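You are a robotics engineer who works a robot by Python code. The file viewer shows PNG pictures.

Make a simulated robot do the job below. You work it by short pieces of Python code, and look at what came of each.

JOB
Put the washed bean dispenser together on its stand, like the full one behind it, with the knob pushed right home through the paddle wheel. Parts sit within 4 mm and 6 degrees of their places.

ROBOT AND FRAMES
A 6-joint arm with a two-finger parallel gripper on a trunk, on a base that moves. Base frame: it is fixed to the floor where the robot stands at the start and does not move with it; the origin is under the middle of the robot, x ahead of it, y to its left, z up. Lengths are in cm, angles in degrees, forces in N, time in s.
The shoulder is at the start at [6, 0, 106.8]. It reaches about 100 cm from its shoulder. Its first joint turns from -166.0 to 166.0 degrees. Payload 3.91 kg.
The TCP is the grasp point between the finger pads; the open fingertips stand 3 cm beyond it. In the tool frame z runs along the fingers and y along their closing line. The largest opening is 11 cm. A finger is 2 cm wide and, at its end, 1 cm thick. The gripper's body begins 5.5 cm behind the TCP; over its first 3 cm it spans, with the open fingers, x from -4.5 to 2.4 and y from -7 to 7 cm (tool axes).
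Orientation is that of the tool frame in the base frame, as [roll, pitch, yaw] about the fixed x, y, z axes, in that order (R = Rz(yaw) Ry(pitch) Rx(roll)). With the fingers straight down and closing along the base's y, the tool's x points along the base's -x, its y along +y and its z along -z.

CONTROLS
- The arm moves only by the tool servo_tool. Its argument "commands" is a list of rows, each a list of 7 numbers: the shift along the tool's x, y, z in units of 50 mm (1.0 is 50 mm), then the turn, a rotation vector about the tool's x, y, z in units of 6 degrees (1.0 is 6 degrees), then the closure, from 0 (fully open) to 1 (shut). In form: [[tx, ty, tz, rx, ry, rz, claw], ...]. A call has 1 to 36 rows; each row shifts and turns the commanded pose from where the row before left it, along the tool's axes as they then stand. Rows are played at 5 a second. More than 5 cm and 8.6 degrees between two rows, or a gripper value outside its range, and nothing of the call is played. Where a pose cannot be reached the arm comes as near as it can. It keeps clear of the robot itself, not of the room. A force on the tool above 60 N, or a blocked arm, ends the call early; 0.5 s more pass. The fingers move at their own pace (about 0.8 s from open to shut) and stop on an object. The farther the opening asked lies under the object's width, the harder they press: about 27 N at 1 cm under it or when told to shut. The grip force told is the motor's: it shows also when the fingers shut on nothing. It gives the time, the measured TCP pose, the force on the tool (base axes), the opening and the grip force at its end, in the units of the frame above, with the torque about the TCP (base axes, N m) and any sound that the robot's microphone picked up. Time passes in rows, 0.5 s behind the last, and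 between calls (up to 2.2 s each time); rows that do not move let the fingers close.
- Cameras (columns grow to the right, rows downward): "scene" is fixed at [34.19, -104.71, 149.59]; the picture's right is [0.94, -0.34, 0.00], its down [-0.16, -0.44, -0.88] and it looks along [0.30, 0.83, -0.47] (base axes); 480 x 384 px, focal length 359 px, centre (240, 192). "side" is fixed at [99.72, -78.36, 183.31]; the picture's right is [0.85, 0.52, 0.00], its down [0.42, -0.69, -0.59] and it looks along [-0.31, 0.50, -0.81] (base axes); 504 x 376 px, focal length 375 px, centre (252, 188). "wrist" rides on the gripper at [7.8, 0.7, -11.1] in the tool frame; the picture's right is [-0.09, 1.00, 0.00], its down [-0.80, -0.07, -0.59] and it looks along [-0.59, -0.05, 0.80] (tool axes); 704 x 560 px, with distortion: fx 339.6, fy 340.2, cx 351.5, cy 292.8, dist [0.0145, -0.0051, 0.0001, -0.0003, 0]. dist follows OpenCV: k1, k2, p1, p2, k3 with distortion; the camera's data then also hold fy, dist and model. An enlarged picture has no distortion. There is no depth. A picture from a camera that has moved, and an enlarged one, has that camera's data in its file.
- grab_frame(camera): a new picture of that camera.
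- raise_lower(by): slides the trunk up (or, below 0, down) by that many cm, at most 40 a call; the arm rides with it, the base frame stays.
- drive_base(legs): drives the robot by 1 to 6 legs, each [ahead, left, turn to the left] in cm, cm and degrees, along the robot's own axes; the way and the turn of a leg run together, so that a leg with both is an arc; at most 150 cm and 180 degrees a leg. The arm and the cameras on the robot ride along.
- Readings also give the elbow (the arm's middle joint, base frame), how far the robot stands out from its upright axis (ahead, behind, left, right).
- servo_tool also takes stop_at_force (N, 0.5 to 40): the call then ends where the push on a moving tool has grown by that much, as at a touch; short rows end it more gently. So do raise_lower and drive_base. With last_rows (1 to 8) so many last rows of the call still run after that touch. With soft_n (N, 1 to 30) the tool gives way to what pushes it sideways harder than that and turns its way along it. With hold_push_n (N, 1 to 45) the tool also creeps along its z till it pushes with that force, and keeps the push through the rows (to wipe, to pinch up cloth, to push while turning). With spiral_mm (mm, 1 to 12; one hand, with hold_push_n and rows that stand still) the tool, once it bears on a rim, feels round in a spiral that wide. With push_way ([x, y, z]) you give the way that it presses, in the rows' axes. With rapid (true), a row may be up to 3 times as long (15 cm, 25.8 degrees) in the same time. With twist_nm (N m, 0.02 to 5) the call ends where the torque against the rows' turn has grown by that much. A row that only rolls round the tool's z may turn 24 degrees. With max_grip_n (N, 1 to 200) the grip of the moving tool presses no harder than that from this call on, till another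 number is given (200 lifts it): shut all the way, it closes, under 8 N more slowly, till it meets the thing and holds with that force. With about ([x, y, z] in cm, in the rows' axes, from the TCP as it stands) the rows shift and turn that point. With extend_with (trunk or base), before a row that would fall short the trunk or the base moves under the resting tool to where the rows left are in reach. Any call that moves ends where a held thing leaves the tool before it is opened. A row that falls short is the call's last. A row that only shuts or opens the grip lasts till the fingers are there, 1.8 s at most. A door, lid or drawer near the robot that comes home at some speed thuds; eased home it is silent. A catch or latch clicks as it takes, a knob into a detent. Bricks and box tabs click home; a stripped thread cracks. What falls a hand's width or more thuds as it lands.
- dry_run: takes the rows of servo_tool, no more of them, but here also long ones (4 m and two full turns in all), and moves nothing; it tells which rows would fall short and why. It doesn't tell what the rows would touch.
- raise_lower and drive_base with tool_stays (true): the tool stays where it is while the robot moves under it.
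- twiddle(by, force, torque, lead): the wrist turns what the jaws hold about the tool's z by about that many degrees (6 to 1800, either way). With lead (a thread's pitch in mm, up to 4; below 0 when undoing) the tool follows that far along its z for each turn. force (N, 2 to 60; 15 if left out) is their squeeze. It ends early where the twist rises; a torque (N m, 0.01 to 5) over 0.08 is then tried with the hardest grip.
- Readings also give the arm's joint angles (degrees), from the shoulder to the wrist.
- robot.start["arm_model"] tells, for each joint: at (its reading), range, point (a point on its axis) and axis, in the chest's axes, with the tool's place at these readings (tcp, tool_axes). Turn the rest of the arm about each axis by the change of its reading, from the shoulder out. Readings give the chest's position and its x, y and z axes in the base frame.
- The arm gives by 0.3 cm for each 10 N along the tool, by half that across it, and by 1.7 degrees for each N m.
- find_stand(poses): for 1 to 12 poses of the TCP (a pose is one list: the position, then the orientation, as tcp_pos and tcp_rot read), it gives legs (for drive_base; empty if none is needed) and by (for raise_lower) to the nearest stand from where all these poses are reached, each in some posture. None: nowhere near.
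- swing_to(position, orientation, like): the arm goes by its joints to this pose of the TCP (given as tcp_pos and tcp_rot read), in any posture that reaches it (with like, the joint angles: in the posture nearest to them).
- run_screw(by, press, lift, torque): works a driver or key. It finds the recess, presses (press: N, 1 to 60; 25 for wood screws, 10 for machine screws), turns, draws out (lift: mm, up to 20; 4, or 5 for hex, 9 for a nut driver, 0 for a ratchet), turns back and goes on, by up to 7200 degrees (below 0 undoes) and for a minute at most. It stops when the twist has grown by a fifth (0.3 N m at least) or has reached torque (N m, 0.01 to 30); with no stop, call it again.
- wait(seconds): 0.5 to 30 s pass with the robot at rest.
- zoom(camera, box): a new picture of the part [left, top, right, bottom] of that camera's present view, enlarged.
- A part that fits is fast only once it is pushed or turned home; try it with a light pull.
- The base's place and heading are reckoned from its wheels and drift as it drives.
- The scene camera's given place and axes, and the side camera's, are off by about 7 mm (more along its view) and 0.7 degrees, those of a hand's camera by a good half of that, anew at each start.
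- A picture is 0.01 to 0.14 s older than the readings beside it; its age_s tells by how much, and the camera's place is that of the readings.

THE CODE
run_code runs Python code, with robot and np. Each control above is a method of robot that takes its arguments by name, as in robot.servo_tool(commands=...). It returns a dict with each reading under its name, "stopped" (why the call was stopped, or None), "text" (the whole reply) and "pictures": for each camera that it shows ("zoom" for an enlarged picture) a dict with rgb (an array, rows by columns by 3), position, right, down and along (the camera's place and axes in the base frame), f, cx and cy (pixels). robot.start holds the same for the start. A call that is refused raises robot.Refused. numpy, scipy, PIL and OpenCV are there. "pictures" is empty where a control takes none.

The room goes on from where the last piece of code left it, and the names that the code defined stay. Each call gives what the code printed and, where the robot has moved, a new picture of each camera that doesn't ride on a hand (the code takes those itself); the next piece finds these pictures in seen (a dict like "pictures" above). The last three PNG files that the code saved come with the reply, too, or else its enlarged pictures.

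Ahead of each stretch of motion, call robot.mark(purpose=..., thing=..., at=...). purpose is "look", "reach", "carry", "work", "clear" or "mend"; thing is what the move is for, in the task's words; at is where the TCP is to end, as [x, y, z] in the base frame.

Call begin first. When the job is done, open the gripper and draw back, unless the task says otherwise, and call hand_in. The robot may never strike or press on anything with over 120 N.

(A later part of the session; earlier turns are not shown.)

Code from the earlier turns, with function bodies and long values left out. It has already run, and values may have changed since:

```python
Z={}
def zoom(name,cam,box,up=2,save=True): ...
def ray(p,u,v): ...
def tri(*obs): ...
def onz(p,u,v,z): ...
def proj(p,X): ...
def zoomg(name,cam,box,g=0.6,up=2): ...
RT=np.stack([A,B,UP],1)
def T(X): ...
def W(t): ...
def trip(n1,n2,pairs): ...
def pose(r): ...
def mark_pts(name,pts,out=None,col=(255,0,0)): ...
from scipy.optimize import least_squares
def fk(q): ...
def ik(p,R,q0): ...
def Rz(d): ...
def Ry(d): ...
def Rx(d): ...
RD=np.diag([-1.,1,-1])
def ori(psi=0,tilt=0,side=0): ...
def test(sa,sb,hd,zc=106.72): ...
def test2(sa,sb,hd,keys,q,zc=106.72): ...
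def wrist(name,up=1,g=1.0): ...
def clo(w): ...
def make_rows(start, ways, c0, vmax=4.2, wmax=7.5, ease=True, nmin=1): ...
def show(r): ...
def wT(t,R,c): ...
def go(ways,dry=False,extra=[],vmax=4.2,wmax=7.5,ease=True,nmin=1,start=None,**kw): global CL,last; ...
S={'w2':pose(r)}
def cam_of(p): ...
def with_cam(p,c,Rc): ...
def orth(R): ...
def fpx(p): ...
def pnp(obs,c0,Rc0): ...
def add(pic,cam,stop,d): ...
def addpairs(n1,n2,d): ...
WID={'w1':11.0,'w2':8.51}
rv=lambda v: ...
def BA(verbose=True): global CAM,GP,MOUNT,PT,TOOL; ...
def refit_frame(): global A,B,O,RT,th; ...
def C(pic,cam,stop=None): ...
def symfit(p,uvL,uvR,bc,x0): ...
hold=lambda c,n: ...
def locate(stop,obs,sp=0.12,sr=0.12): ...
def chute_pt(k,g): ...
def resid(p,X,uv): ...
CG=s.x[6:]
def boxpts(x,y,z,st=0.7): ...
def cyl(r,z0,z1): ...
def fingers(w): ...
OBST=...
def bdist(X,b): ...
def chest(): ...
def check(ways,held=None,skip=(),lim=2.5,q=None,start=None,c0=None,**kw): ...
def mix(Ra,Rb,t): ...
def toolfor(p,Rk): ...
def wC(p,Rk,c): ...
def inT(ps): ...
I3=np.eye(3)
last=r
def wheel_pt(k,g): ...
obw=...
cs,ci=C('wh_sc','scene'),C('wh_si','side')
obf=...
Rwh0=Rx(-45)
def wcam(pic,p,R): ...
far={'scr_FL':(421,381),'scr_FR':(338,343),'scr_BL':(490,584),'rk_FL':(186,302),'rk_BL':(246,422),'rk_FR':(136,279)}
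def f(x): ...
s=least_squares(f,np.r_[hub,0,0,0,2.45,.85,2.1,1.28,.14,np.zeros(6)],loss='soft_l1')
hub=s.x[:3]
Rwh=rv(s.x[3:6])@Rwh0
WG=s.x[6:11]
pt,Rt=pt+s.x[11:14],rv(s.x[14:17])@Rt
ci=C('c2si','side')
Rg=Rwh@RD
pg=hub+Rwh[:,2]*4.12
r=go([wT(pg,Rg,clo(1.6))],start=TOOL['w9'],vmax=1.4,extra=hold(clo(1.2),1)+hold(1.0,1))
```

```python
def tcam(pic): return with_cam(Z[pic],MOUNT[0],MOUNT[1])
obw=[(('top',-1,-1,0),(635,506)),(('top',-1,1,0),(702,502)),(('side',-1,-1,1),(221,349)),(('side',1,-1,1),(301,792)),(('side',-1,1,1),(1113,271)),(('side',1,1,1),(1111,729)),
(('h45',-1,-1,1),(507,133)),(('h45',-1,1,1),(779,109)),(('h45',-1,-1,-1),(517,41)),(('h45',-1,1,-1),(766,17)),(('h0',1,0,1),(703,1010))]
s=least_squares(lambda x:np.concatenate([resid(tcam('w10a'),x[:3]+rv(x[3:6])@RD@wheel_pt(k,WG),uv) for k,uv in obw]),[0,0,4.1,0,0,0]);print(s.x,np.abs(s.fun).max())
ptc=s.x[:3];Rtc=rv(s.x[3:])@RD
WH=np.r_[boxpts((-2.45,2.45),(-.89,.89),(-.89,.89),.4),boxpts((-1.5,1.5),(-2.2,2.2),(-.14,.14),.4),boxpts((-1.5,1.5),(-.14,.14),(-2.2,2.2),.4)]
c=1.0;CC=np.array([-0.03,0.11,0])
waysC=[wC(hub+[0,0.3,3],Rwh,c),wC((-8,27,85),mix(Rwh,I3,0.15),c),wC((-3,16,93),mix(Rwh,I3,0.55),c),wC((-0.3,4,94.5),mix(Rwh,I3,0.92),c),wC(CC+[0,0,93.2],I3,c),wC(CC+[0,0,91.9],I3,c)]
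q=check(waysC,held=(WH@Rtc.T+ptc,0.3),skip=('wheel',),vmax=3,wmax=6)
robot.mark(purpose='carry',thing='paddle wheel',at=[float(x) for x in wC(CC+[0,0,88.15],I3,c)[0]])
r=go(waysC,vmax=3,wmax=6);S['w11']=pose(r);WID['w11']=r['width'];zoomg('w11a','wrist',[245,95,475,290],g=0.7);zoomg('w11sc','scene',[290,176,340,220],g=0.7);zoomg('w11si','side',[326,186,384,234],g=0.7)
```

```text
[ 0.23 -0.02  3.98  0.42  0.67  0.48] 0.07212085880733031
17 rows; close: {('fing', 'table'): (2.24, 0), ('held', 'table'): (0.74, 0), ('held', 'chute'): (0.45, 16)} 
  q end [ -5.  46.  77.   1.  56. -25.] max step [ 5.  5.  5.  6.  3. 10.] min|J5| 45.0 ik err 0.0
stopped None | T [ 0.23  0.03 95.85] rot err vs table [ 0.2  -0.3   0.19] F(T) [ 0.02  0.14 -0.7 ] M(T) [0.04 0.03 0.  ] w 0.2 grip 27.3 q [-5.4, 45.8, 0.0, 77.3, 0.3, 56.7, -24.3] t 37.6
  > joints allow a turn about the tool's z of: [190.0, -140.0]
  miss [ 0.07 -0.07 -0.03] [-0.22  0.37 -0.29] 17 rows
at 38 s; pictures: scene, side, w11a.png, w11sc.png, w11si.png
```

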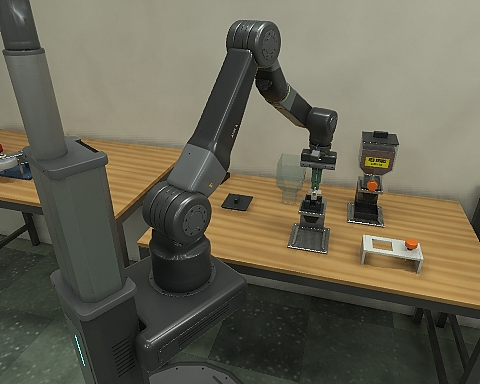

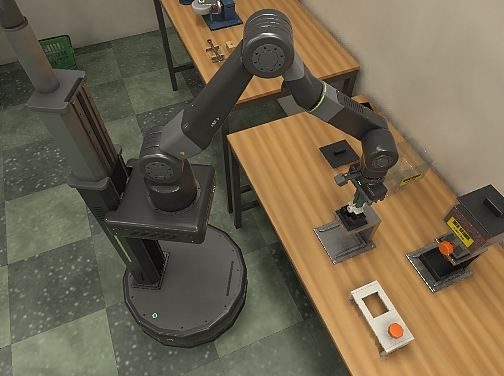

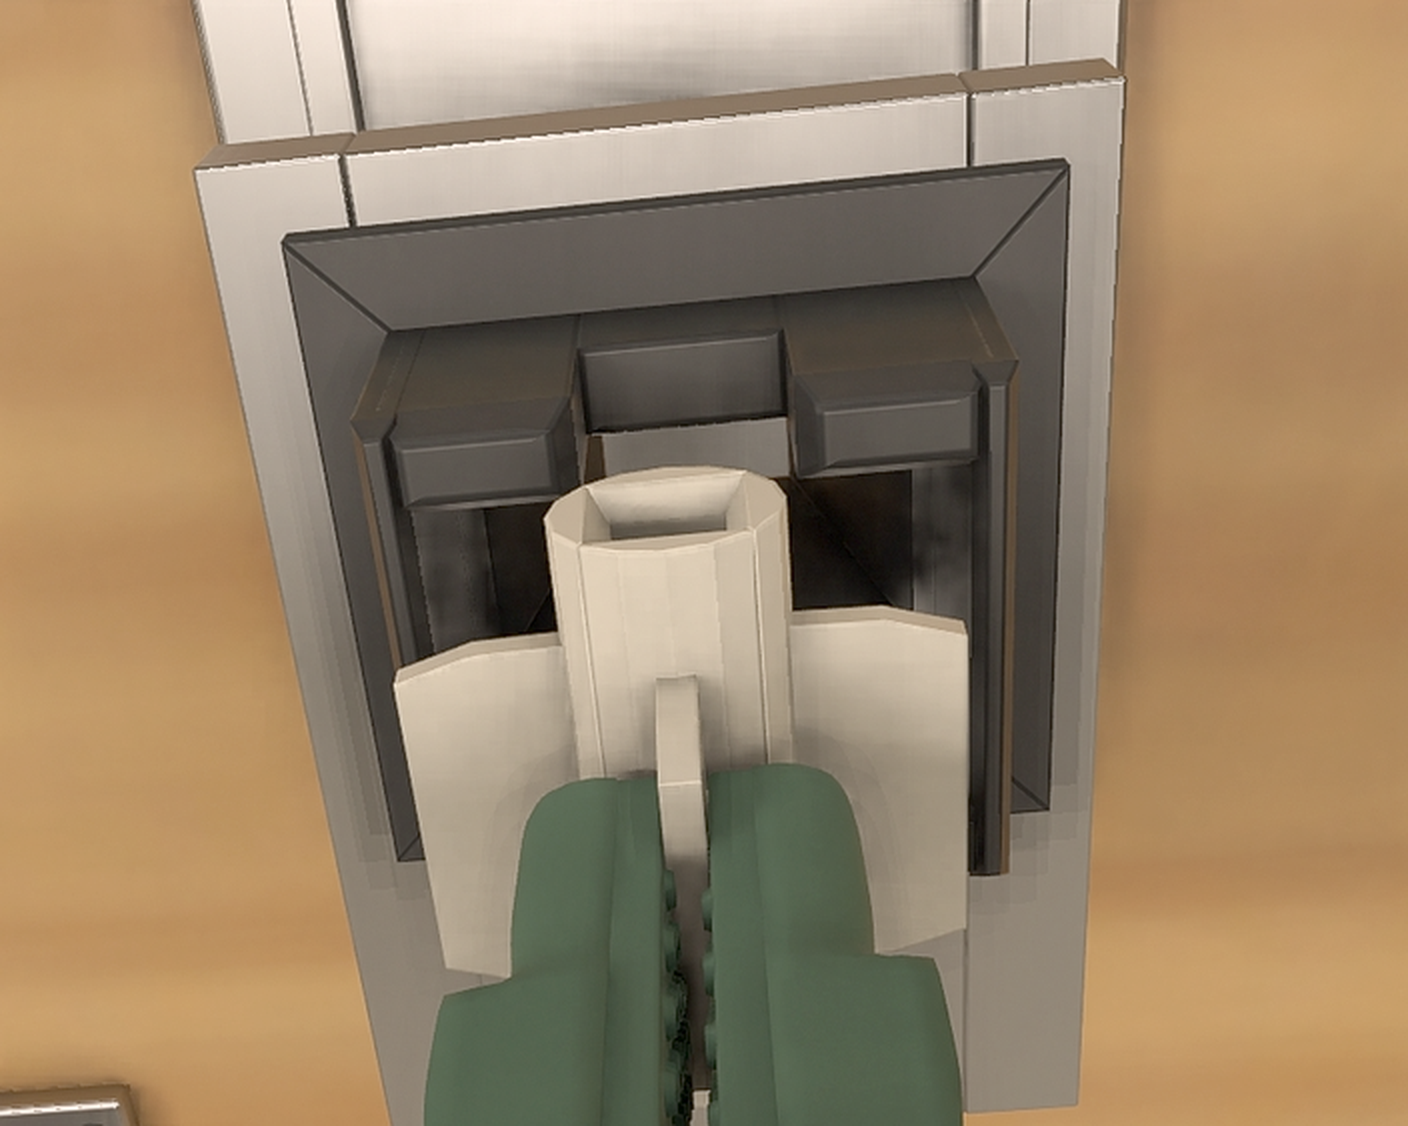

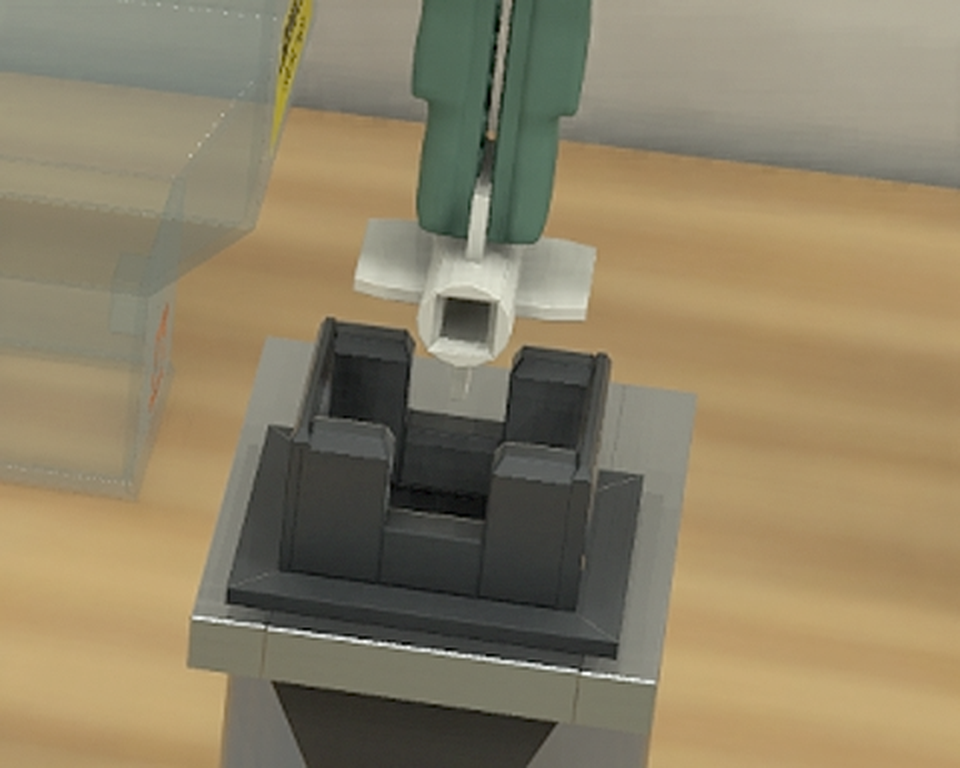

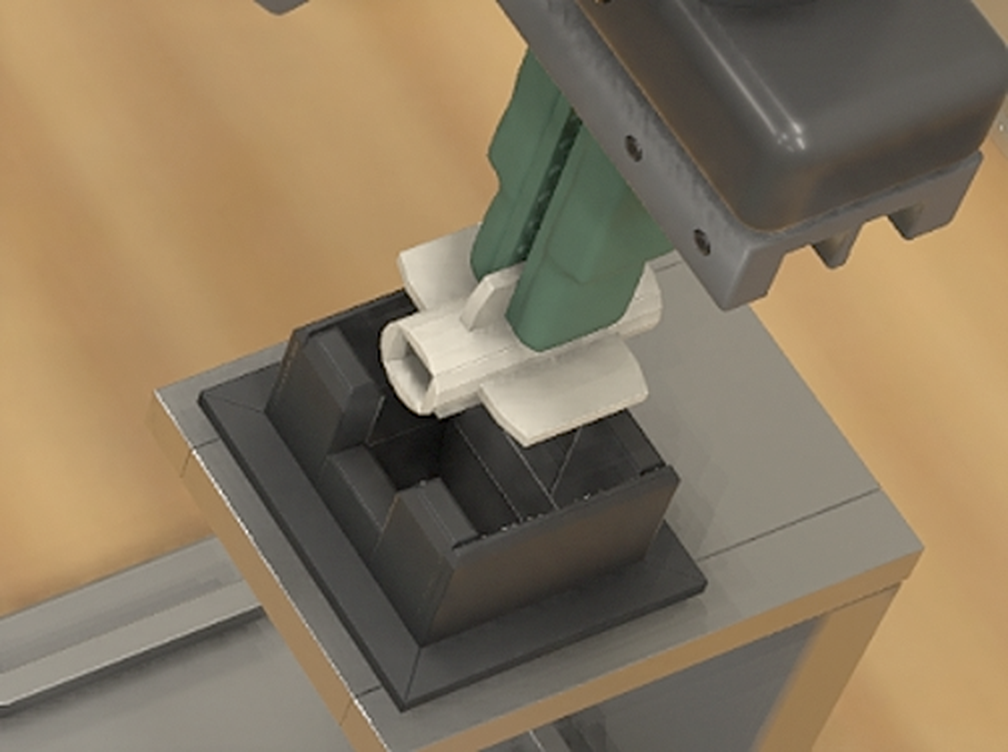

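```python
cs,ci=C('w11sc','scene'),C('w11si','side');pt,Rt=inT(S['w11'])
ow=[(('top',-1,-1,0),(660,785)),(('top',-1,1,0),(702,782)),(('side',-1,-1,1),(395,684)),(('side',1,-1,1),(445,967)),(('side',-1,1,1),(967,635)),(('side',1,1,1),(965,928)),(('h45',-1,-1,1),(579,545)),(('h45',-1,1,1),(755,530)),(('h45',-1,-1,-1),(586,485)),(('h45',-1,1,-1),(746,470))]
of=[(cs,('side',-1,1,1),(356,279)),(cs,('side',1,1,1),(370,219)),(cs,('side',-1,-1,1),(586,308)),(cs,('side',1,-1,1),(596,249)),(cs,('h45',-1,1,1),(437,293)),(cs,('h45',-1,-1,-1),(495,355)),(ci,('side',-1,1,1),(401,253)),(ci,('side',-1,-1,1),(529,438)),(ci,('side',1,-1,1),(648,391))]
oc_w=[(('f1',-1,1),(1069,165)),(('f1',-1,-1),(282,242)),(('f1',1,1),(1049,809)),(('f1',1,-1),(398,861))]
oc_f=[(cs,('f1',-1,1),(228,590)),(cs,('f1',-1,-1),(618,643)),(cs,('f1',1,-1),(644,475)),(cs,('f1',1,1),(268,425)),(ci,('f1',-1,1),(198,394)),(ci,('f1',-1,-1),(403,703)),(ci,('f1',1,-1),(707,580))]
os_={'top_FL':(1126,80),'top_FR':(194,171),'top_BL':(1078,1105)}
def f(x):
    p,R=pt+x[6:9],rv(x[9:12])@Rt;Rk=rv(x[3:6]);cw=wcam('w11a',p,R);cc=np.r_[x[12:14],85.65];Rc_=Rz(x[14])
    return np.concatenate([resid(cw,x[:3]+Rk@wheel_pt(k,WG),uv)/0.02 for k,uv in ow]+[resid(c_,x[:3]+Rk@wheel_pt(k,WG),uv)/0.04 for c_,k,uv in of]+[resid(cw,cc+Rc_@chute_pt(k,CG),uv)/0.02 for k,uv in oc_w]+[resid(c_,cc+Rc_@chute_pt(k,CG),uv)/0.04 for c_,k,uv in oc_f]+[resid(cw,T(PT[k]),uv)/0.03 for k,uv in os_.items()]+[x[6:9]/0.12,x[9:12]/0.15])
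s=least_squares(f,np.r_[0,0,91.9,np.zeros(12)],loss='soft_l1');print('wheel',s.x[:6],'tool d',s.x[6:12],'chute',s.x[12:],np.abs(s.fun).max())
pt,Rt=pt+s.x[6:9],rv(s.x[9:12])@Rt;TOOL['w11']=(W(pt),RT@Rt);ptc=Rt.T@(s.x[:3]-pt);Rtc=Rt.T@rv(s.x[3:6]);CC=np.r_[s.x[12:14],0];CY=s.x[14];print(ptc)
cw=wcam('w11a',pt,Rt)
print('slot',tri((cw,783,330),(cs,385,521)),tri((cw,578,350),(cs,484,535)))
```

```text
wheel [-0.05 -0.03 92.02  0.03  0.55  0.08] tool d [-0.06 -0.07  0.17  0.02  0.04  0.09] chute [0.02 0.12 0.14] 2.0453860316902968
[0.23 0.   4.  ]
slot (array([-2.5 ,  1.06, 87.53]), np.float64(0.007520048305189629)) (array([-2.49, -0.85, 87.51]), np.float64(0.012997152767064257))
at 38 s; pictures: none, as the robot has not moved
```

```python
robot.mark(purpose='carry',thing='paddle wheel',at=[float(x) for x in wC(CC+[0,0,88.2],I3,c)[0]])
r=go([wC(CC+[0,0,91.0],Rz(CY),c),wC(CC+[0,0,88.1],Rz(CY),c)],start=TOOL['w11'],vmax=0.45,stop_at_force=2.5)
S['w12']=pose(r);WID['w12']=r['width'];zoomg('w12a','wrist',[235,125,485,325],g=0.7);zoomg('w12sc','scene',[292,184,336,220],g=0.7)
```

```text
stopped stopped in row 10: the force on the tool changed by as much as was asked; the commanded pose now lies on the row's line, as far along as the tool got | T [ 0.15  0.27 92.14] rot err vs table [ 0.3  -0.8   0.19] F(T) [-0.03 -0.64  0.3 ] M(T) [-0.01 -0.01 -0.02] w 0.2 grip 26.6 q [-5.5, 48.9, 0.0, 78.7, 0.7, 51.8, -24.5] t 40.4
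  > joints allow a turn about the tool's z of: [190.0, -140.0]
  > stopped in row 10: the force on the tool changed by as much as was asked; the commanded pose now lies on the row's line, as far along as the tool got
  miss [-0.05  0.16  0.03] [ 0.11  0.01 -0.14] 10 rows
at 40 s; pictures: scene, side, w12a.png, w12sc.png
```

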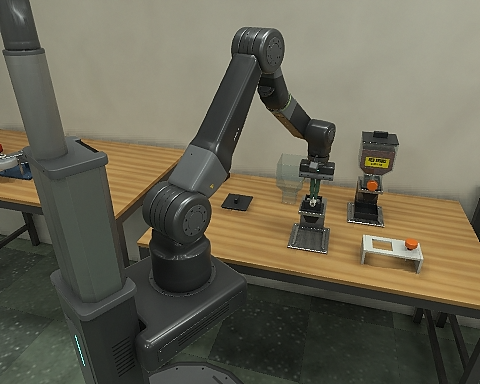

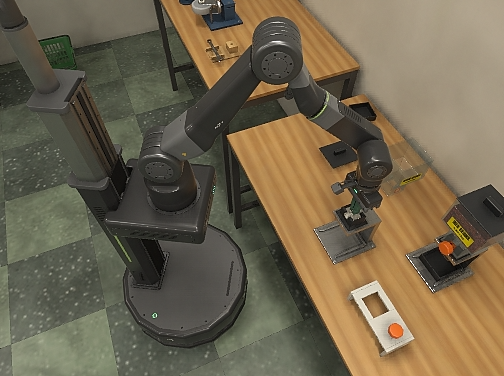

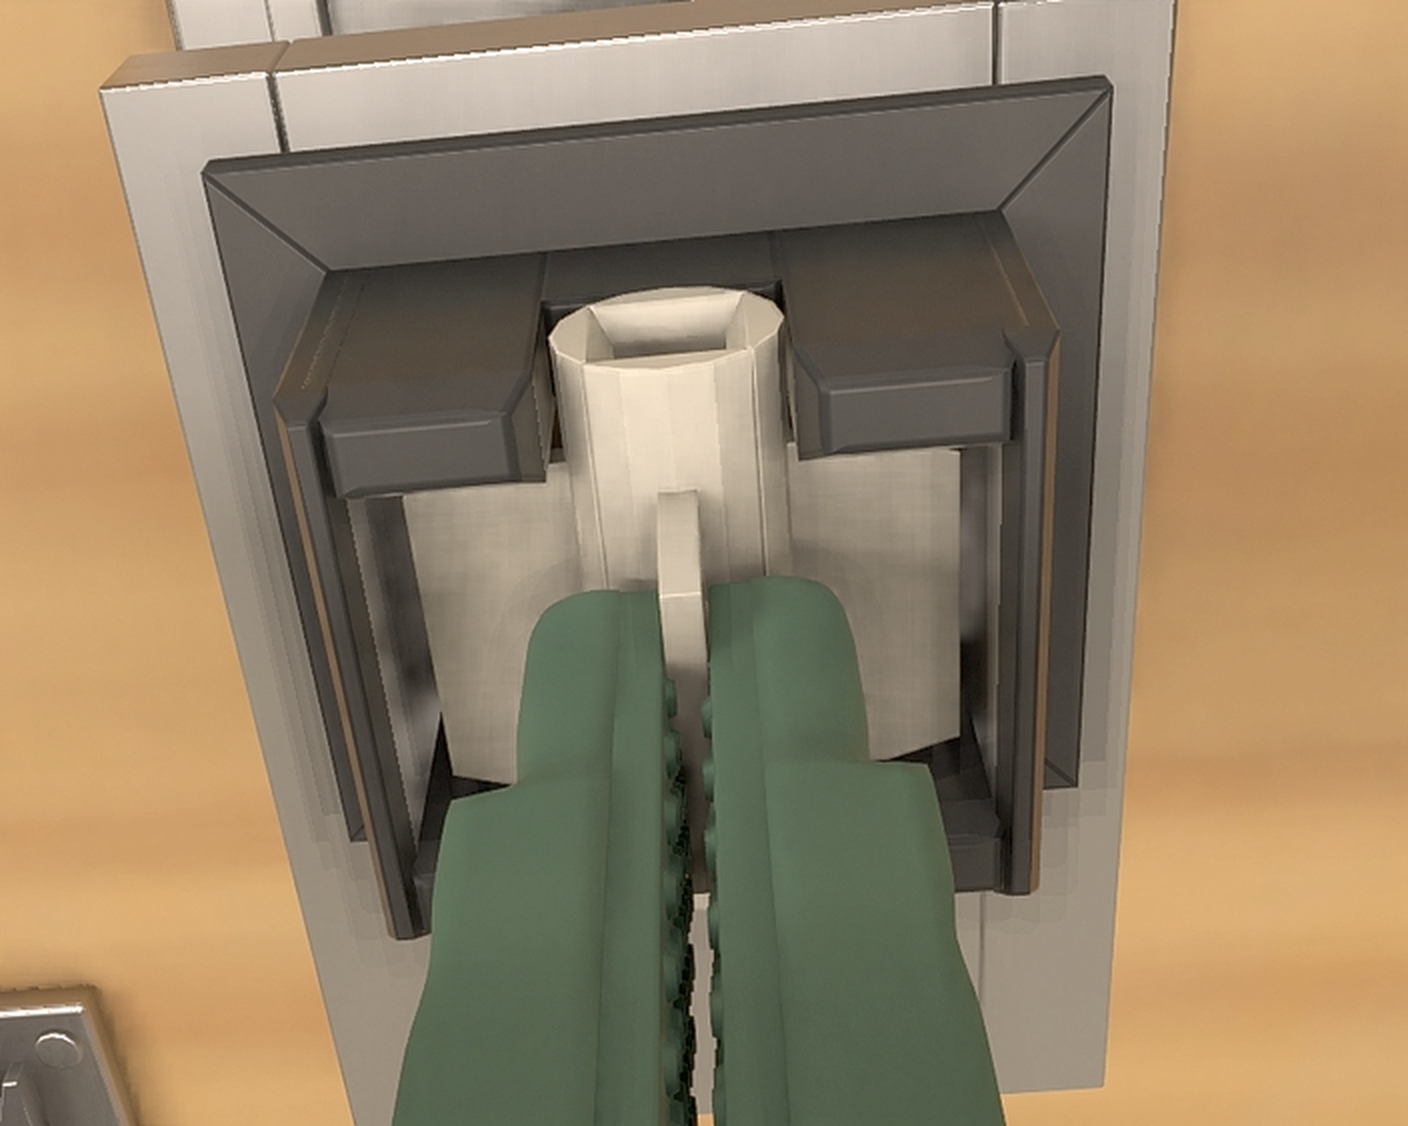

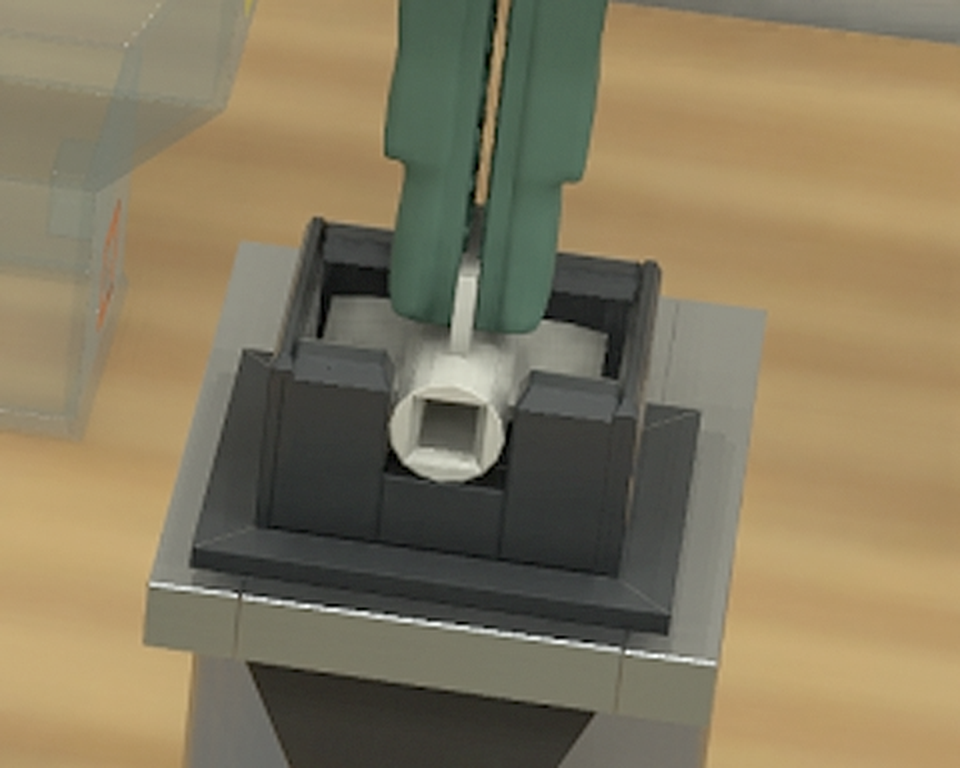

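```python
del OBST['wheel'];OBST['wheelin']=((-1.5,1.5),(-0.05,0.3),(88,90.4))
pt,Rt=inT(pose(last))
waysH=[wT(pt+[0,0,3.5],Rt,clo(1.4)),wT((8,1.8,98.5),ori(),clo(2.5)),wT((22,5.5,98.5),ori(),clo(3.2)),wT((27.32,6.23,96),ori(),clo(3.2))]
q=check(waysH,c0=clo(1.4),vmax=3.5)
robot.mark(purpose='clear',thing='paddle wheel',at=[float(x) for x in waysH[0][0]])
r=robot.servo_tool(commands=hold(clo(1.4),1));last=r;CL=clo(1.4);show(r)
robot.mark(purpose='reach',thing='hopper',at=[float(x) for x in W((27.32,6.23,88.6))])
r=go(waysH,vmax=3.5);S['w13']=pose(r);WID['w13']=r['width'];wrist('w13',up=2,g=1.0);zoomg('w13sc','scene',[292,184,336,220],g=0.7)
```

```text
11 rows; close: {('fing', 'chute'): (0.94, 0), ('fing', 'wheelin'): (0.36, 0), ('fing', 'hopper'): (1.8, 10)} 
  q end [-18.  79.   9.   0.  92. -12.] max step [ 2.  5. 10.  0.  5.  2.] min|J5| 54.0 ik err 0.0
stopped None | T [ 0.22  0.14 92.11] rot err vs table [ 0.3  -0.8   0.19] F(T) [ 0.68  0.25 -0.1 ] M(T) [ 0.02 -0.06  0.02] w 1.36 grip 0.1 q [-5.5, 49.0, 0.0, 78.5, 0.7, 52.0, -24.5] t 41.1
  > mean force: [-0.01, 0.12, -0.19]
  > joints allow a turn about the tool's z of: [190.0, -140.0]
stopped None | T [27.17  6.32 95.99] rot err vs table [-0.2  -0.1   0.29] F(T) [-0.66 -0.11 -0.3 ] M(T) [-0.01  0.    0.01] w 3.12 grip 0.0 q [-17.9, 78.3, 0.0, 9.7, -0.2, 91.7, -11.7] t 43.9
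  > joints allow a turn about the tool's z of: [180.0, -160.0]
  miss [-0.15  0.09 -0.01] [-0.2  -0.1   0.29] 11 rows
at 44 s; pictures: scene, side, w13.png, w13sc.png
```

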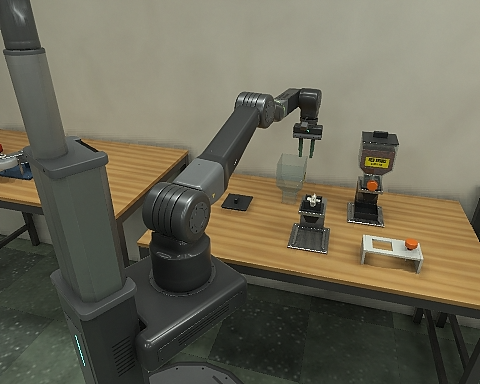

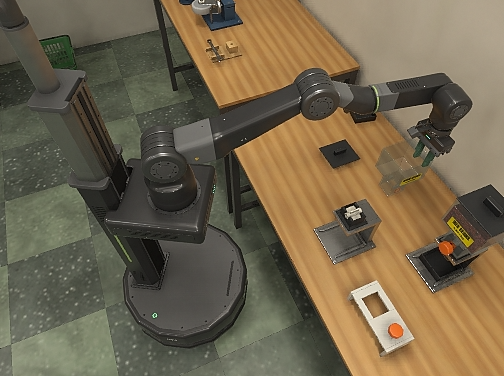

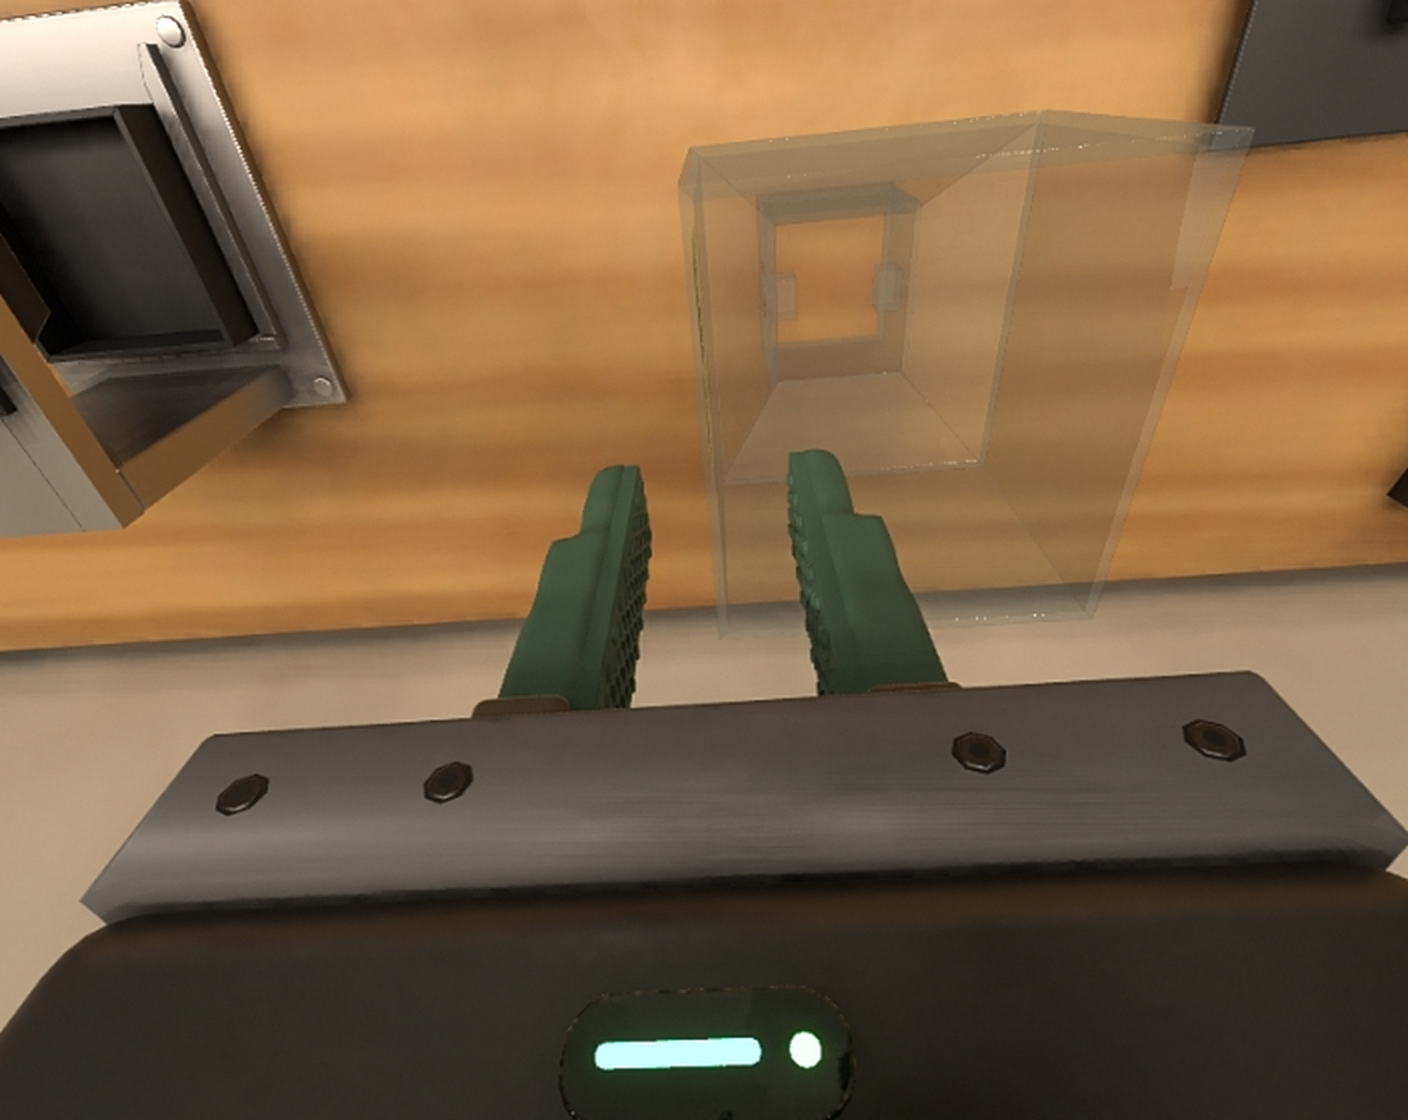

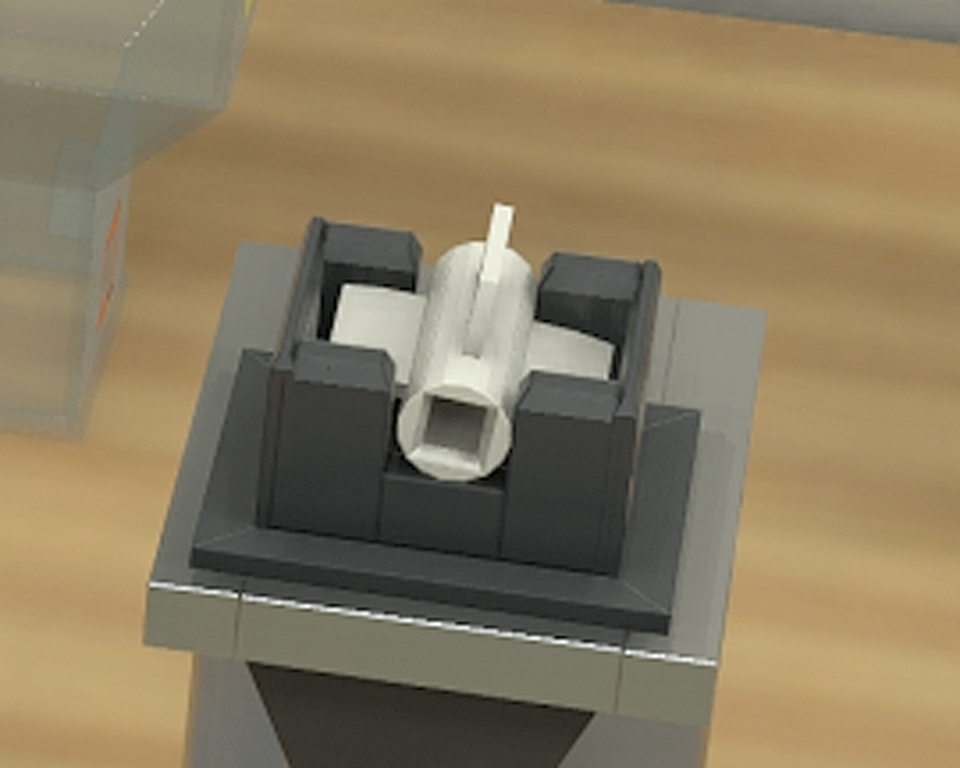

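```python
zoomg('w13a','wrist',[325,45,640,330],g=1.0);zoomg('w13si','side',[330,194,382,233],g=0.7)
o={'h_tFR':(678,184),'h_tFL':(1254,128),'h_tBL':(1094,617),'h_tBR':(719,639),'h_mFR':(690,148),'h_mFL':(1046,110),'f_trFL':(114,108)}
locate('w13',[('w13',k,uv) for k,uv in o.items()])
w=C('w13','wrist','w13')
for k in ['h_tFR','h_tFL','h_tBL','h_tBR']: print(k,onz(w,*o[k],91.13))
cs=C('w13sc','scene');ci=C('w13si','side')
```

```text
w13 tool T [27.28  6.44 96.13] rot [-0.14 -0.05  0.21] vs reading [0.11 0.12 0.14] res 0.06
h_tFR [21.3   6.13 91.13]
h_tFL [21.38 17.08 91.13]
h_tBL [33.28 17.07 91.13]
h_tBR [33.24  6.05 91.13]
at 44 s; pictures: w13a.png, w13si.png
```

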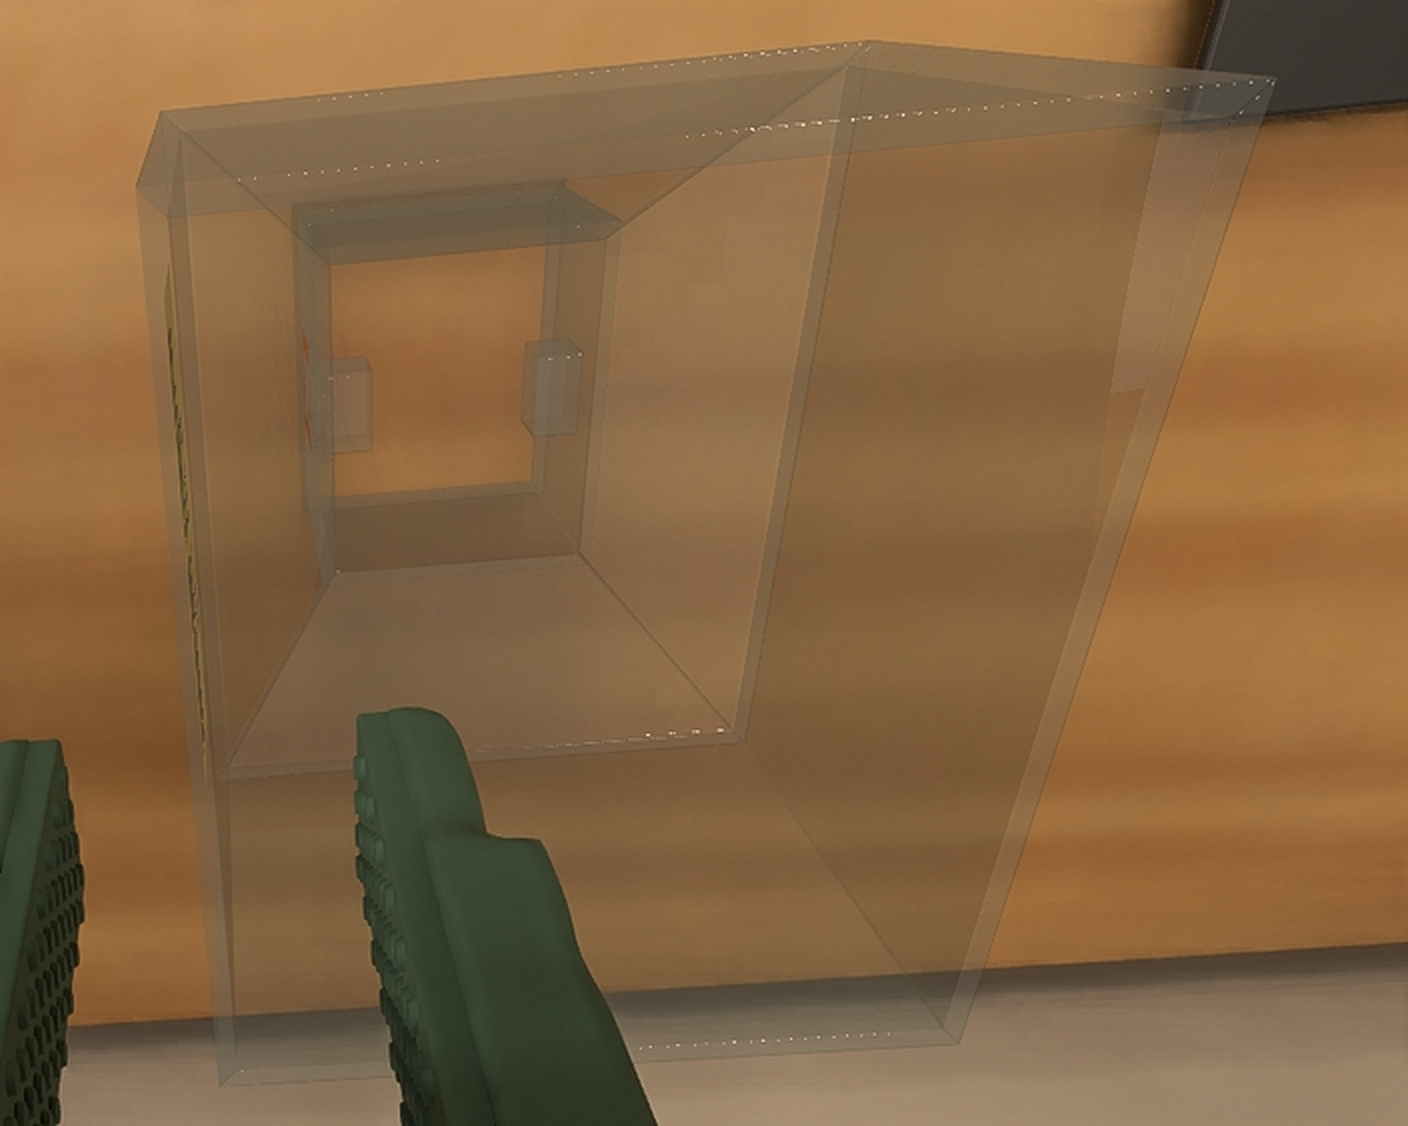

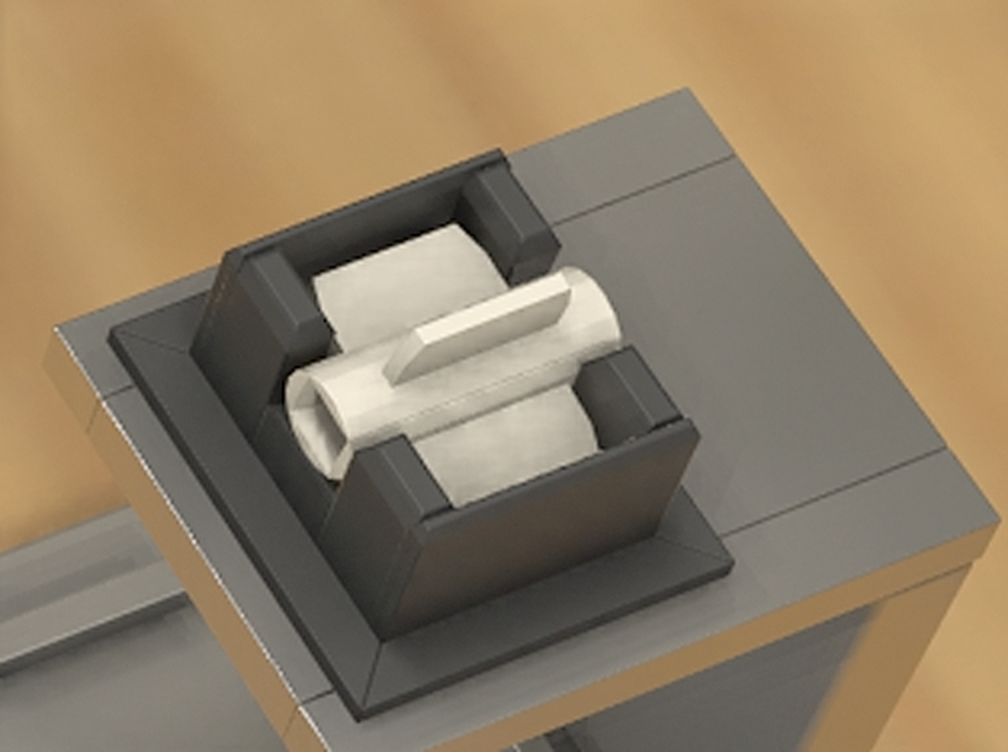

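```python
ow=[(cs,('top',-1,1,0),(479,279)),(cs,('top',-1,-1,0),(497,283)),(cs,('top',1,1,0),(495,204)),(cs,('top',1,-1,0),(514,207)),(cs,('side',1,1,1),(342,285)),(cs,('side',1,-1,1),(613,348)),(cs,('h45',-1,1,1),(425,391)),(cs,('h45',-1,-1,1),(499,407)),(cs,('h45',-1,1,-1),(408,458)),(cs,('h45',-1,-1,-1),(484,474)),
(ci,('top',-1,1,0),(414,328)),(ci,('top',-1,-1,0),(425,346)),(ci,('top',1,1,0),(563,273)),(ci,('top',1,-1,0),(572,291)),(ci,('side',1,1,1),(456,223)),(ci,('side',-1,1,1),(314,278))]
s=least_squares(lambda x:np.concatenate([resid(c_,x[:3]+rv(x[3:6])@wheel_pt(k,WG),uv) for c_,k,uv in ow]),[0,0,88.2,0,0,0]);print('wheel',s.x,np.abs(s.fun).max());WHEEL=s.x.copy()
def hop_pt(k,g):
    n,sx,sy=k
    return np.array({'t':(g[0]*sx,g[1]*sy,g[2]),'ti':((g[0]-g[3])*sx,(g[1]-g[3])*sy,g[2]),'m':(g[0]*sx,g[1]*sy,g[4]),'b':(g[5]*sx,g[6]*sy,0),'ni':(g[7]*sx,g[8]*sy,g[9])}[n])
cw=C('w13a','wrist','w13');cs,ci=C('ho_sc','scene'),C('ho_si','side')
oh=[(cw,('t',-1,1),(136,186)),(cw,('t',1,1),(1278,77)),(cw,('t',1,-1),(960,1044)),(cw,('t',-1,-1),(220,1086)),(cw,('ti',-1,1),(168,217)),(cw,('ti',1,1),(1237,115)),(cw,('m',-1,1),(160,111)),(cw,('m',1,1),(868,40)),(cw,('b',-1,1),(293,206)),(cw,('b',1,1),(566,181)),(cw,('b',-1,-1),(303,510)),(cw,('ni',-1,1),(329,264)),(cw,('ni',1,1),(605,239)),(cw,('ni',1,-1),(580,553)),(cw,('ni',-1,-1),(335,573))]
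for k,a,b in [(('t',1,1),(232,197),(247,162)),(('t',1,-1),(295,68),(582,47)),(('t',-1,-1),(611,102),(818,306)),(('m',1,1),(217,466),(159,373)),(('m',-1,1),(542,511),(364,630)),(('b',1,1),(289,676),(193,578)),(('b',-1,1),(458,702),(302,716))]: oh+=[(cs,k,a),(ci,k,b)]
s=least_squares(lambda x:np.concatenate([resid(c_,np.r_[x[:2],72.12]+Rz(90+x[2])@hop_pt(k,x[3:]),uv) for c_,k,uv in oh]),[27.3,11.57,0,5.5,6,19,.3,9.2,3,3.35,2.65,3.05,5.6]);print('hopper',s.x,np.abs(s.fun).max());HG=s.x[3:];ph=np.r_[s.x[:2],72.12];Rh=Rz(90+s.x[2])
pg=ph+Rh@[-HG[0]+HG[3]/2,0,0];pg[2]=88.6;Rg=Rz(s.x[2])@RD;print(pg)
Rtc=Rg.T@Rh;ptc=Rg.T@(ph-pg)
HP=np.r_[boxpts((-5.5,5.5),(-6,6),(9.2,19),1),boxpts((-3,3),(-3.35,3.35),(0,5.6),.7),boxpts((-4.3,4.3),(-4.7,4.7),(7.4,9.2),1)]
waysC=[wC(ph+[-0.5,0,2.5],Rh,1),wC((22,12,82),Rz(80),1),wC((13,10,91),Rz(50),1),wC((4,4,93.3),Rz(15),1),wC(CC+[0,0,92.6],Rz(CY),1),wC(CC+[0,0,91.2],Rz(CY),1)]
q=check([wT(pg,Rg,clo(2.5))],skip=('hopper',));q=check(waysC,held=(HP@Rtc.T+ptc,0.3),skip=('hopper',),q=q,start=wT(pg,Rg,1)[:2],c0=1,vmax=2.6,wmax=6)
print(robot.dry_run(commands=make_rows(TOOL['w13'],[wT(pg,Rg,clo(2.5))],CL)+make_rows(wT(pg,Rg,1)[:2],waysC,1,2.6,6))['text'])
```

```text
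wheel [ 0.04  0.05 88.25  6.2  -0.04  0.03] 0.046677716554068216
hopper [27.34 11.59 -0.24  5.48  5.98 19.01  0.27  9.19  3.    3.35  2.62  3.02
  5.67] 0.07940601829738718
[27.32  6.24 88.6 ]
3 rows; close: {} 
  q end [-18.  83.  12.   0.  85. -11.] max step [0. 2. 1. 0. 3. 0.] min|J5| 85.0 ik err 0.0
21 rows; close: {('held', 'table'): (0.72, 0), ('held', 'wheelin'): (0.8, 20), ('held', 'chute'): (1.95, 20)} 
  q end [-3. 32. 80.  0. 69. 63.] max step [2. 5. 6. 0. 2. 5.] min|J5| 69.0 ik err 0.0
every row is in reach
at 44 s; pictures: scene, side
```

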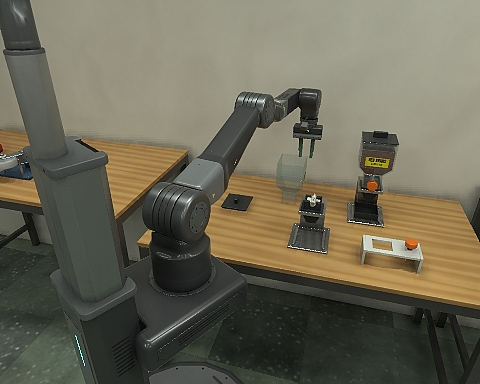

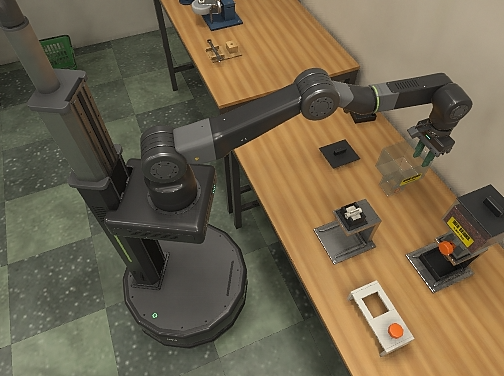

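```python
robot.mark(purpose='reach',thing='hopper',at=[float(x) for x in W(pg)])
r=go([wT(pg+[0,0,3.5],Rg,clo(2.6)),wT(pg,Rg,clo(2.0))],start=TOOL['w13'],vmax=2.0,extra=hold(clo(1.2),1)+hold(1.0,1))
S['w14']=pose(r);WID['w14']=r['width'];wrist('w14',up=2,g=1.0)
```

```text
stopped None | T [27.32  6.06 88.37] rot err vs table [ 0.1   0.1  -0.61] F(T) [1.24 1.02 1.3 ] M(T) [ 0.05 -0.12 -0.06] w 0.3 grip 27.3 q [-17.6, 82.9, 0.0, 11.7, 0.1, 85.3, -11.0] t 46.6
  > mean force: [0.09, 0.65, 0.63]
  > joints allow a turn about the tool's z of: [180.0, -160.0]
  miss [ 0.   -0.18 -0.23] [ 0.1   0.1  -0.37] 7 rows
at 47 s; pictures: scene, side, w14.png
```

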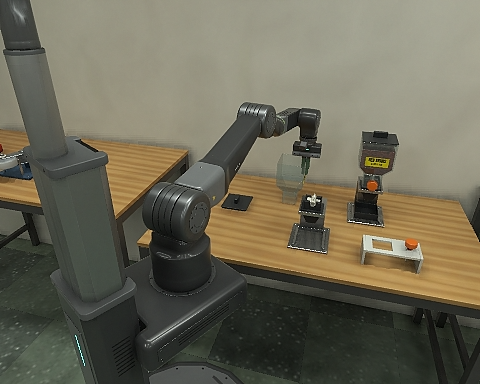

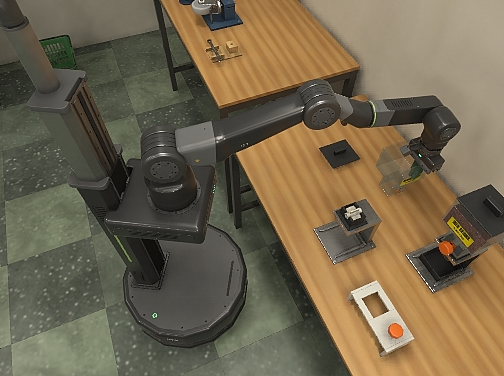

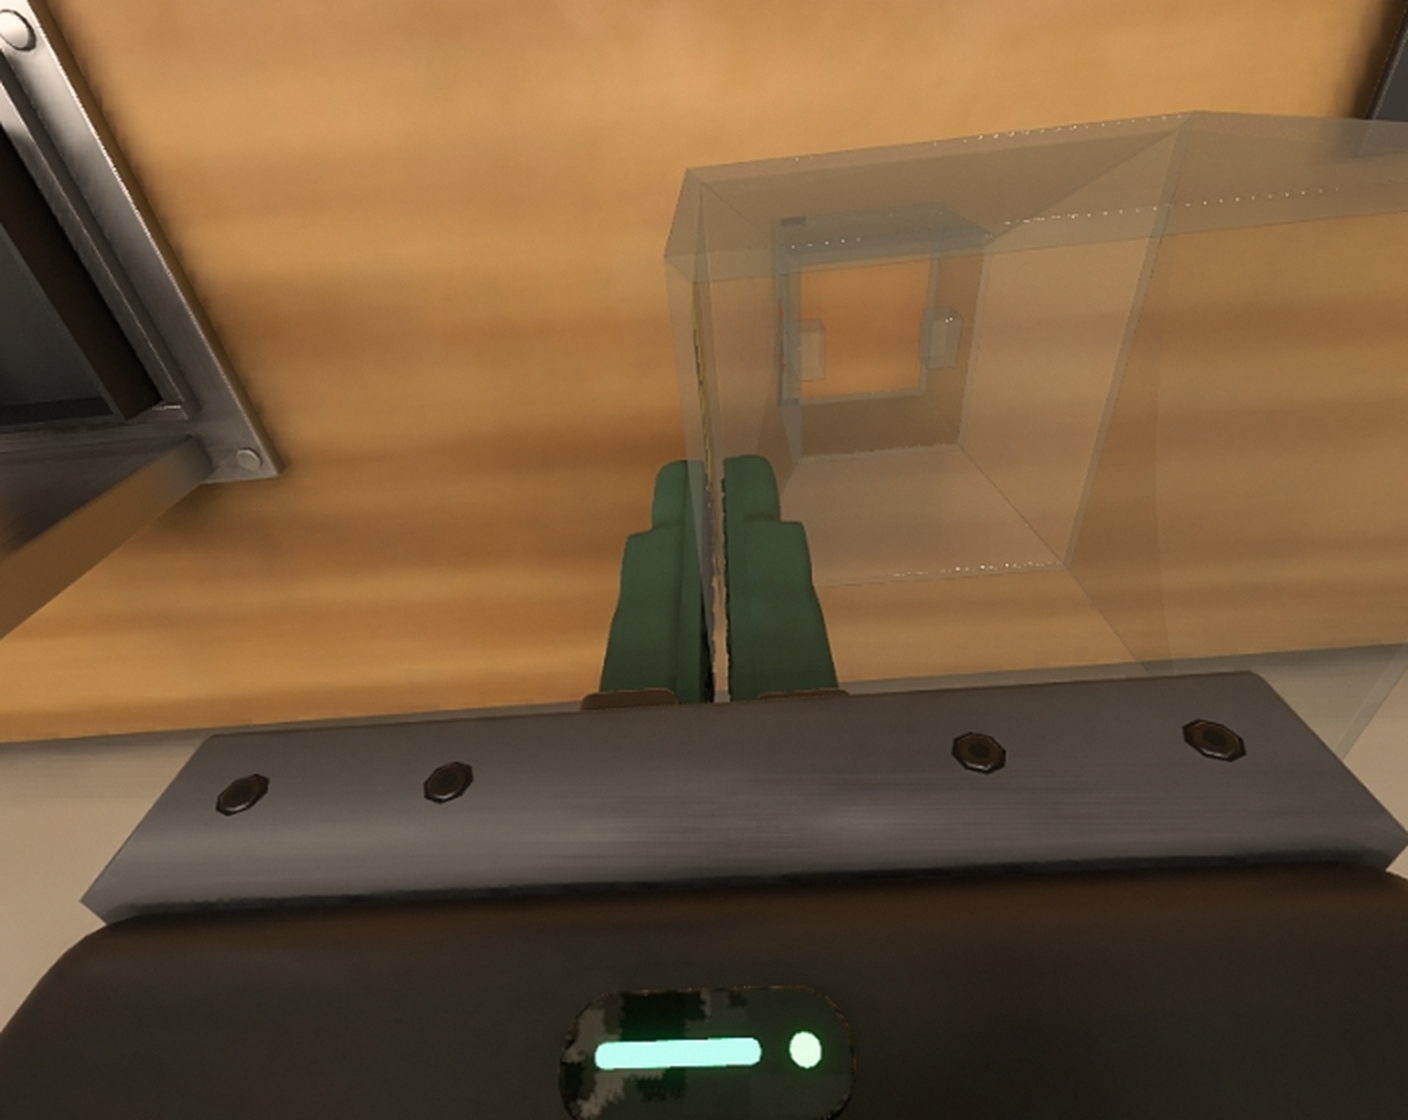

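```python
pt,Rt=inT(pose(last));Rtc=RD.T@Rz(90);ptc=np.array([0,HG[0]-HG[3]/2,pt[2]-72.12+0.1])
waysC=[wC(ph+[-0.5,0,2.5],Rh,1),wC((22,12,82),Rz(80),1),wC((13,10,91),Rz(50),1),wC((4,4,93.3),Rz(15),1),wC(CC+[0,0,92.6],Rz(CY),1),wC(CC+[0,0,91.3],Rz(CY),1)]
robot.mark(purpose='carry',thing='hopper',at=[float(x) for x in wC(CC+[0,0,86.05],I3,1)[0]])
r=go(waysC,vmax=2.6,wmax=6);S['w15']=pose(r);WID['w15']=r['width'];zoomg('w15a','wrist',[320,70,560,300],g=0.8);zoomg('w15sc','scene',[283,165,348,220],g=0.8);zoomg('w15si','side',[322,170,402,235],g=0.8)
```

```text
stopped None | T [ -5.48   0.21 107.67] rot err vs table [ -0.1    0.1  -89.41] F(T) [-0.49  0.51 -2.1 ] M(T) [0.04 0.19 0.  ] w 0.3 grip 26.8 q [-3.2, 31.6, 0.0, 79.8, 0.0, 68.6, 63.3] t 52.0
  > joints allow a turn about the tool's z of: [100.0, -230.0]
  miss [-0.16  0.1   0.02] [0.1  0.1  0.45] 21 rows
at 52 s; pictures: scene, side, w15a.png, w15sc.png, w15si.png
```

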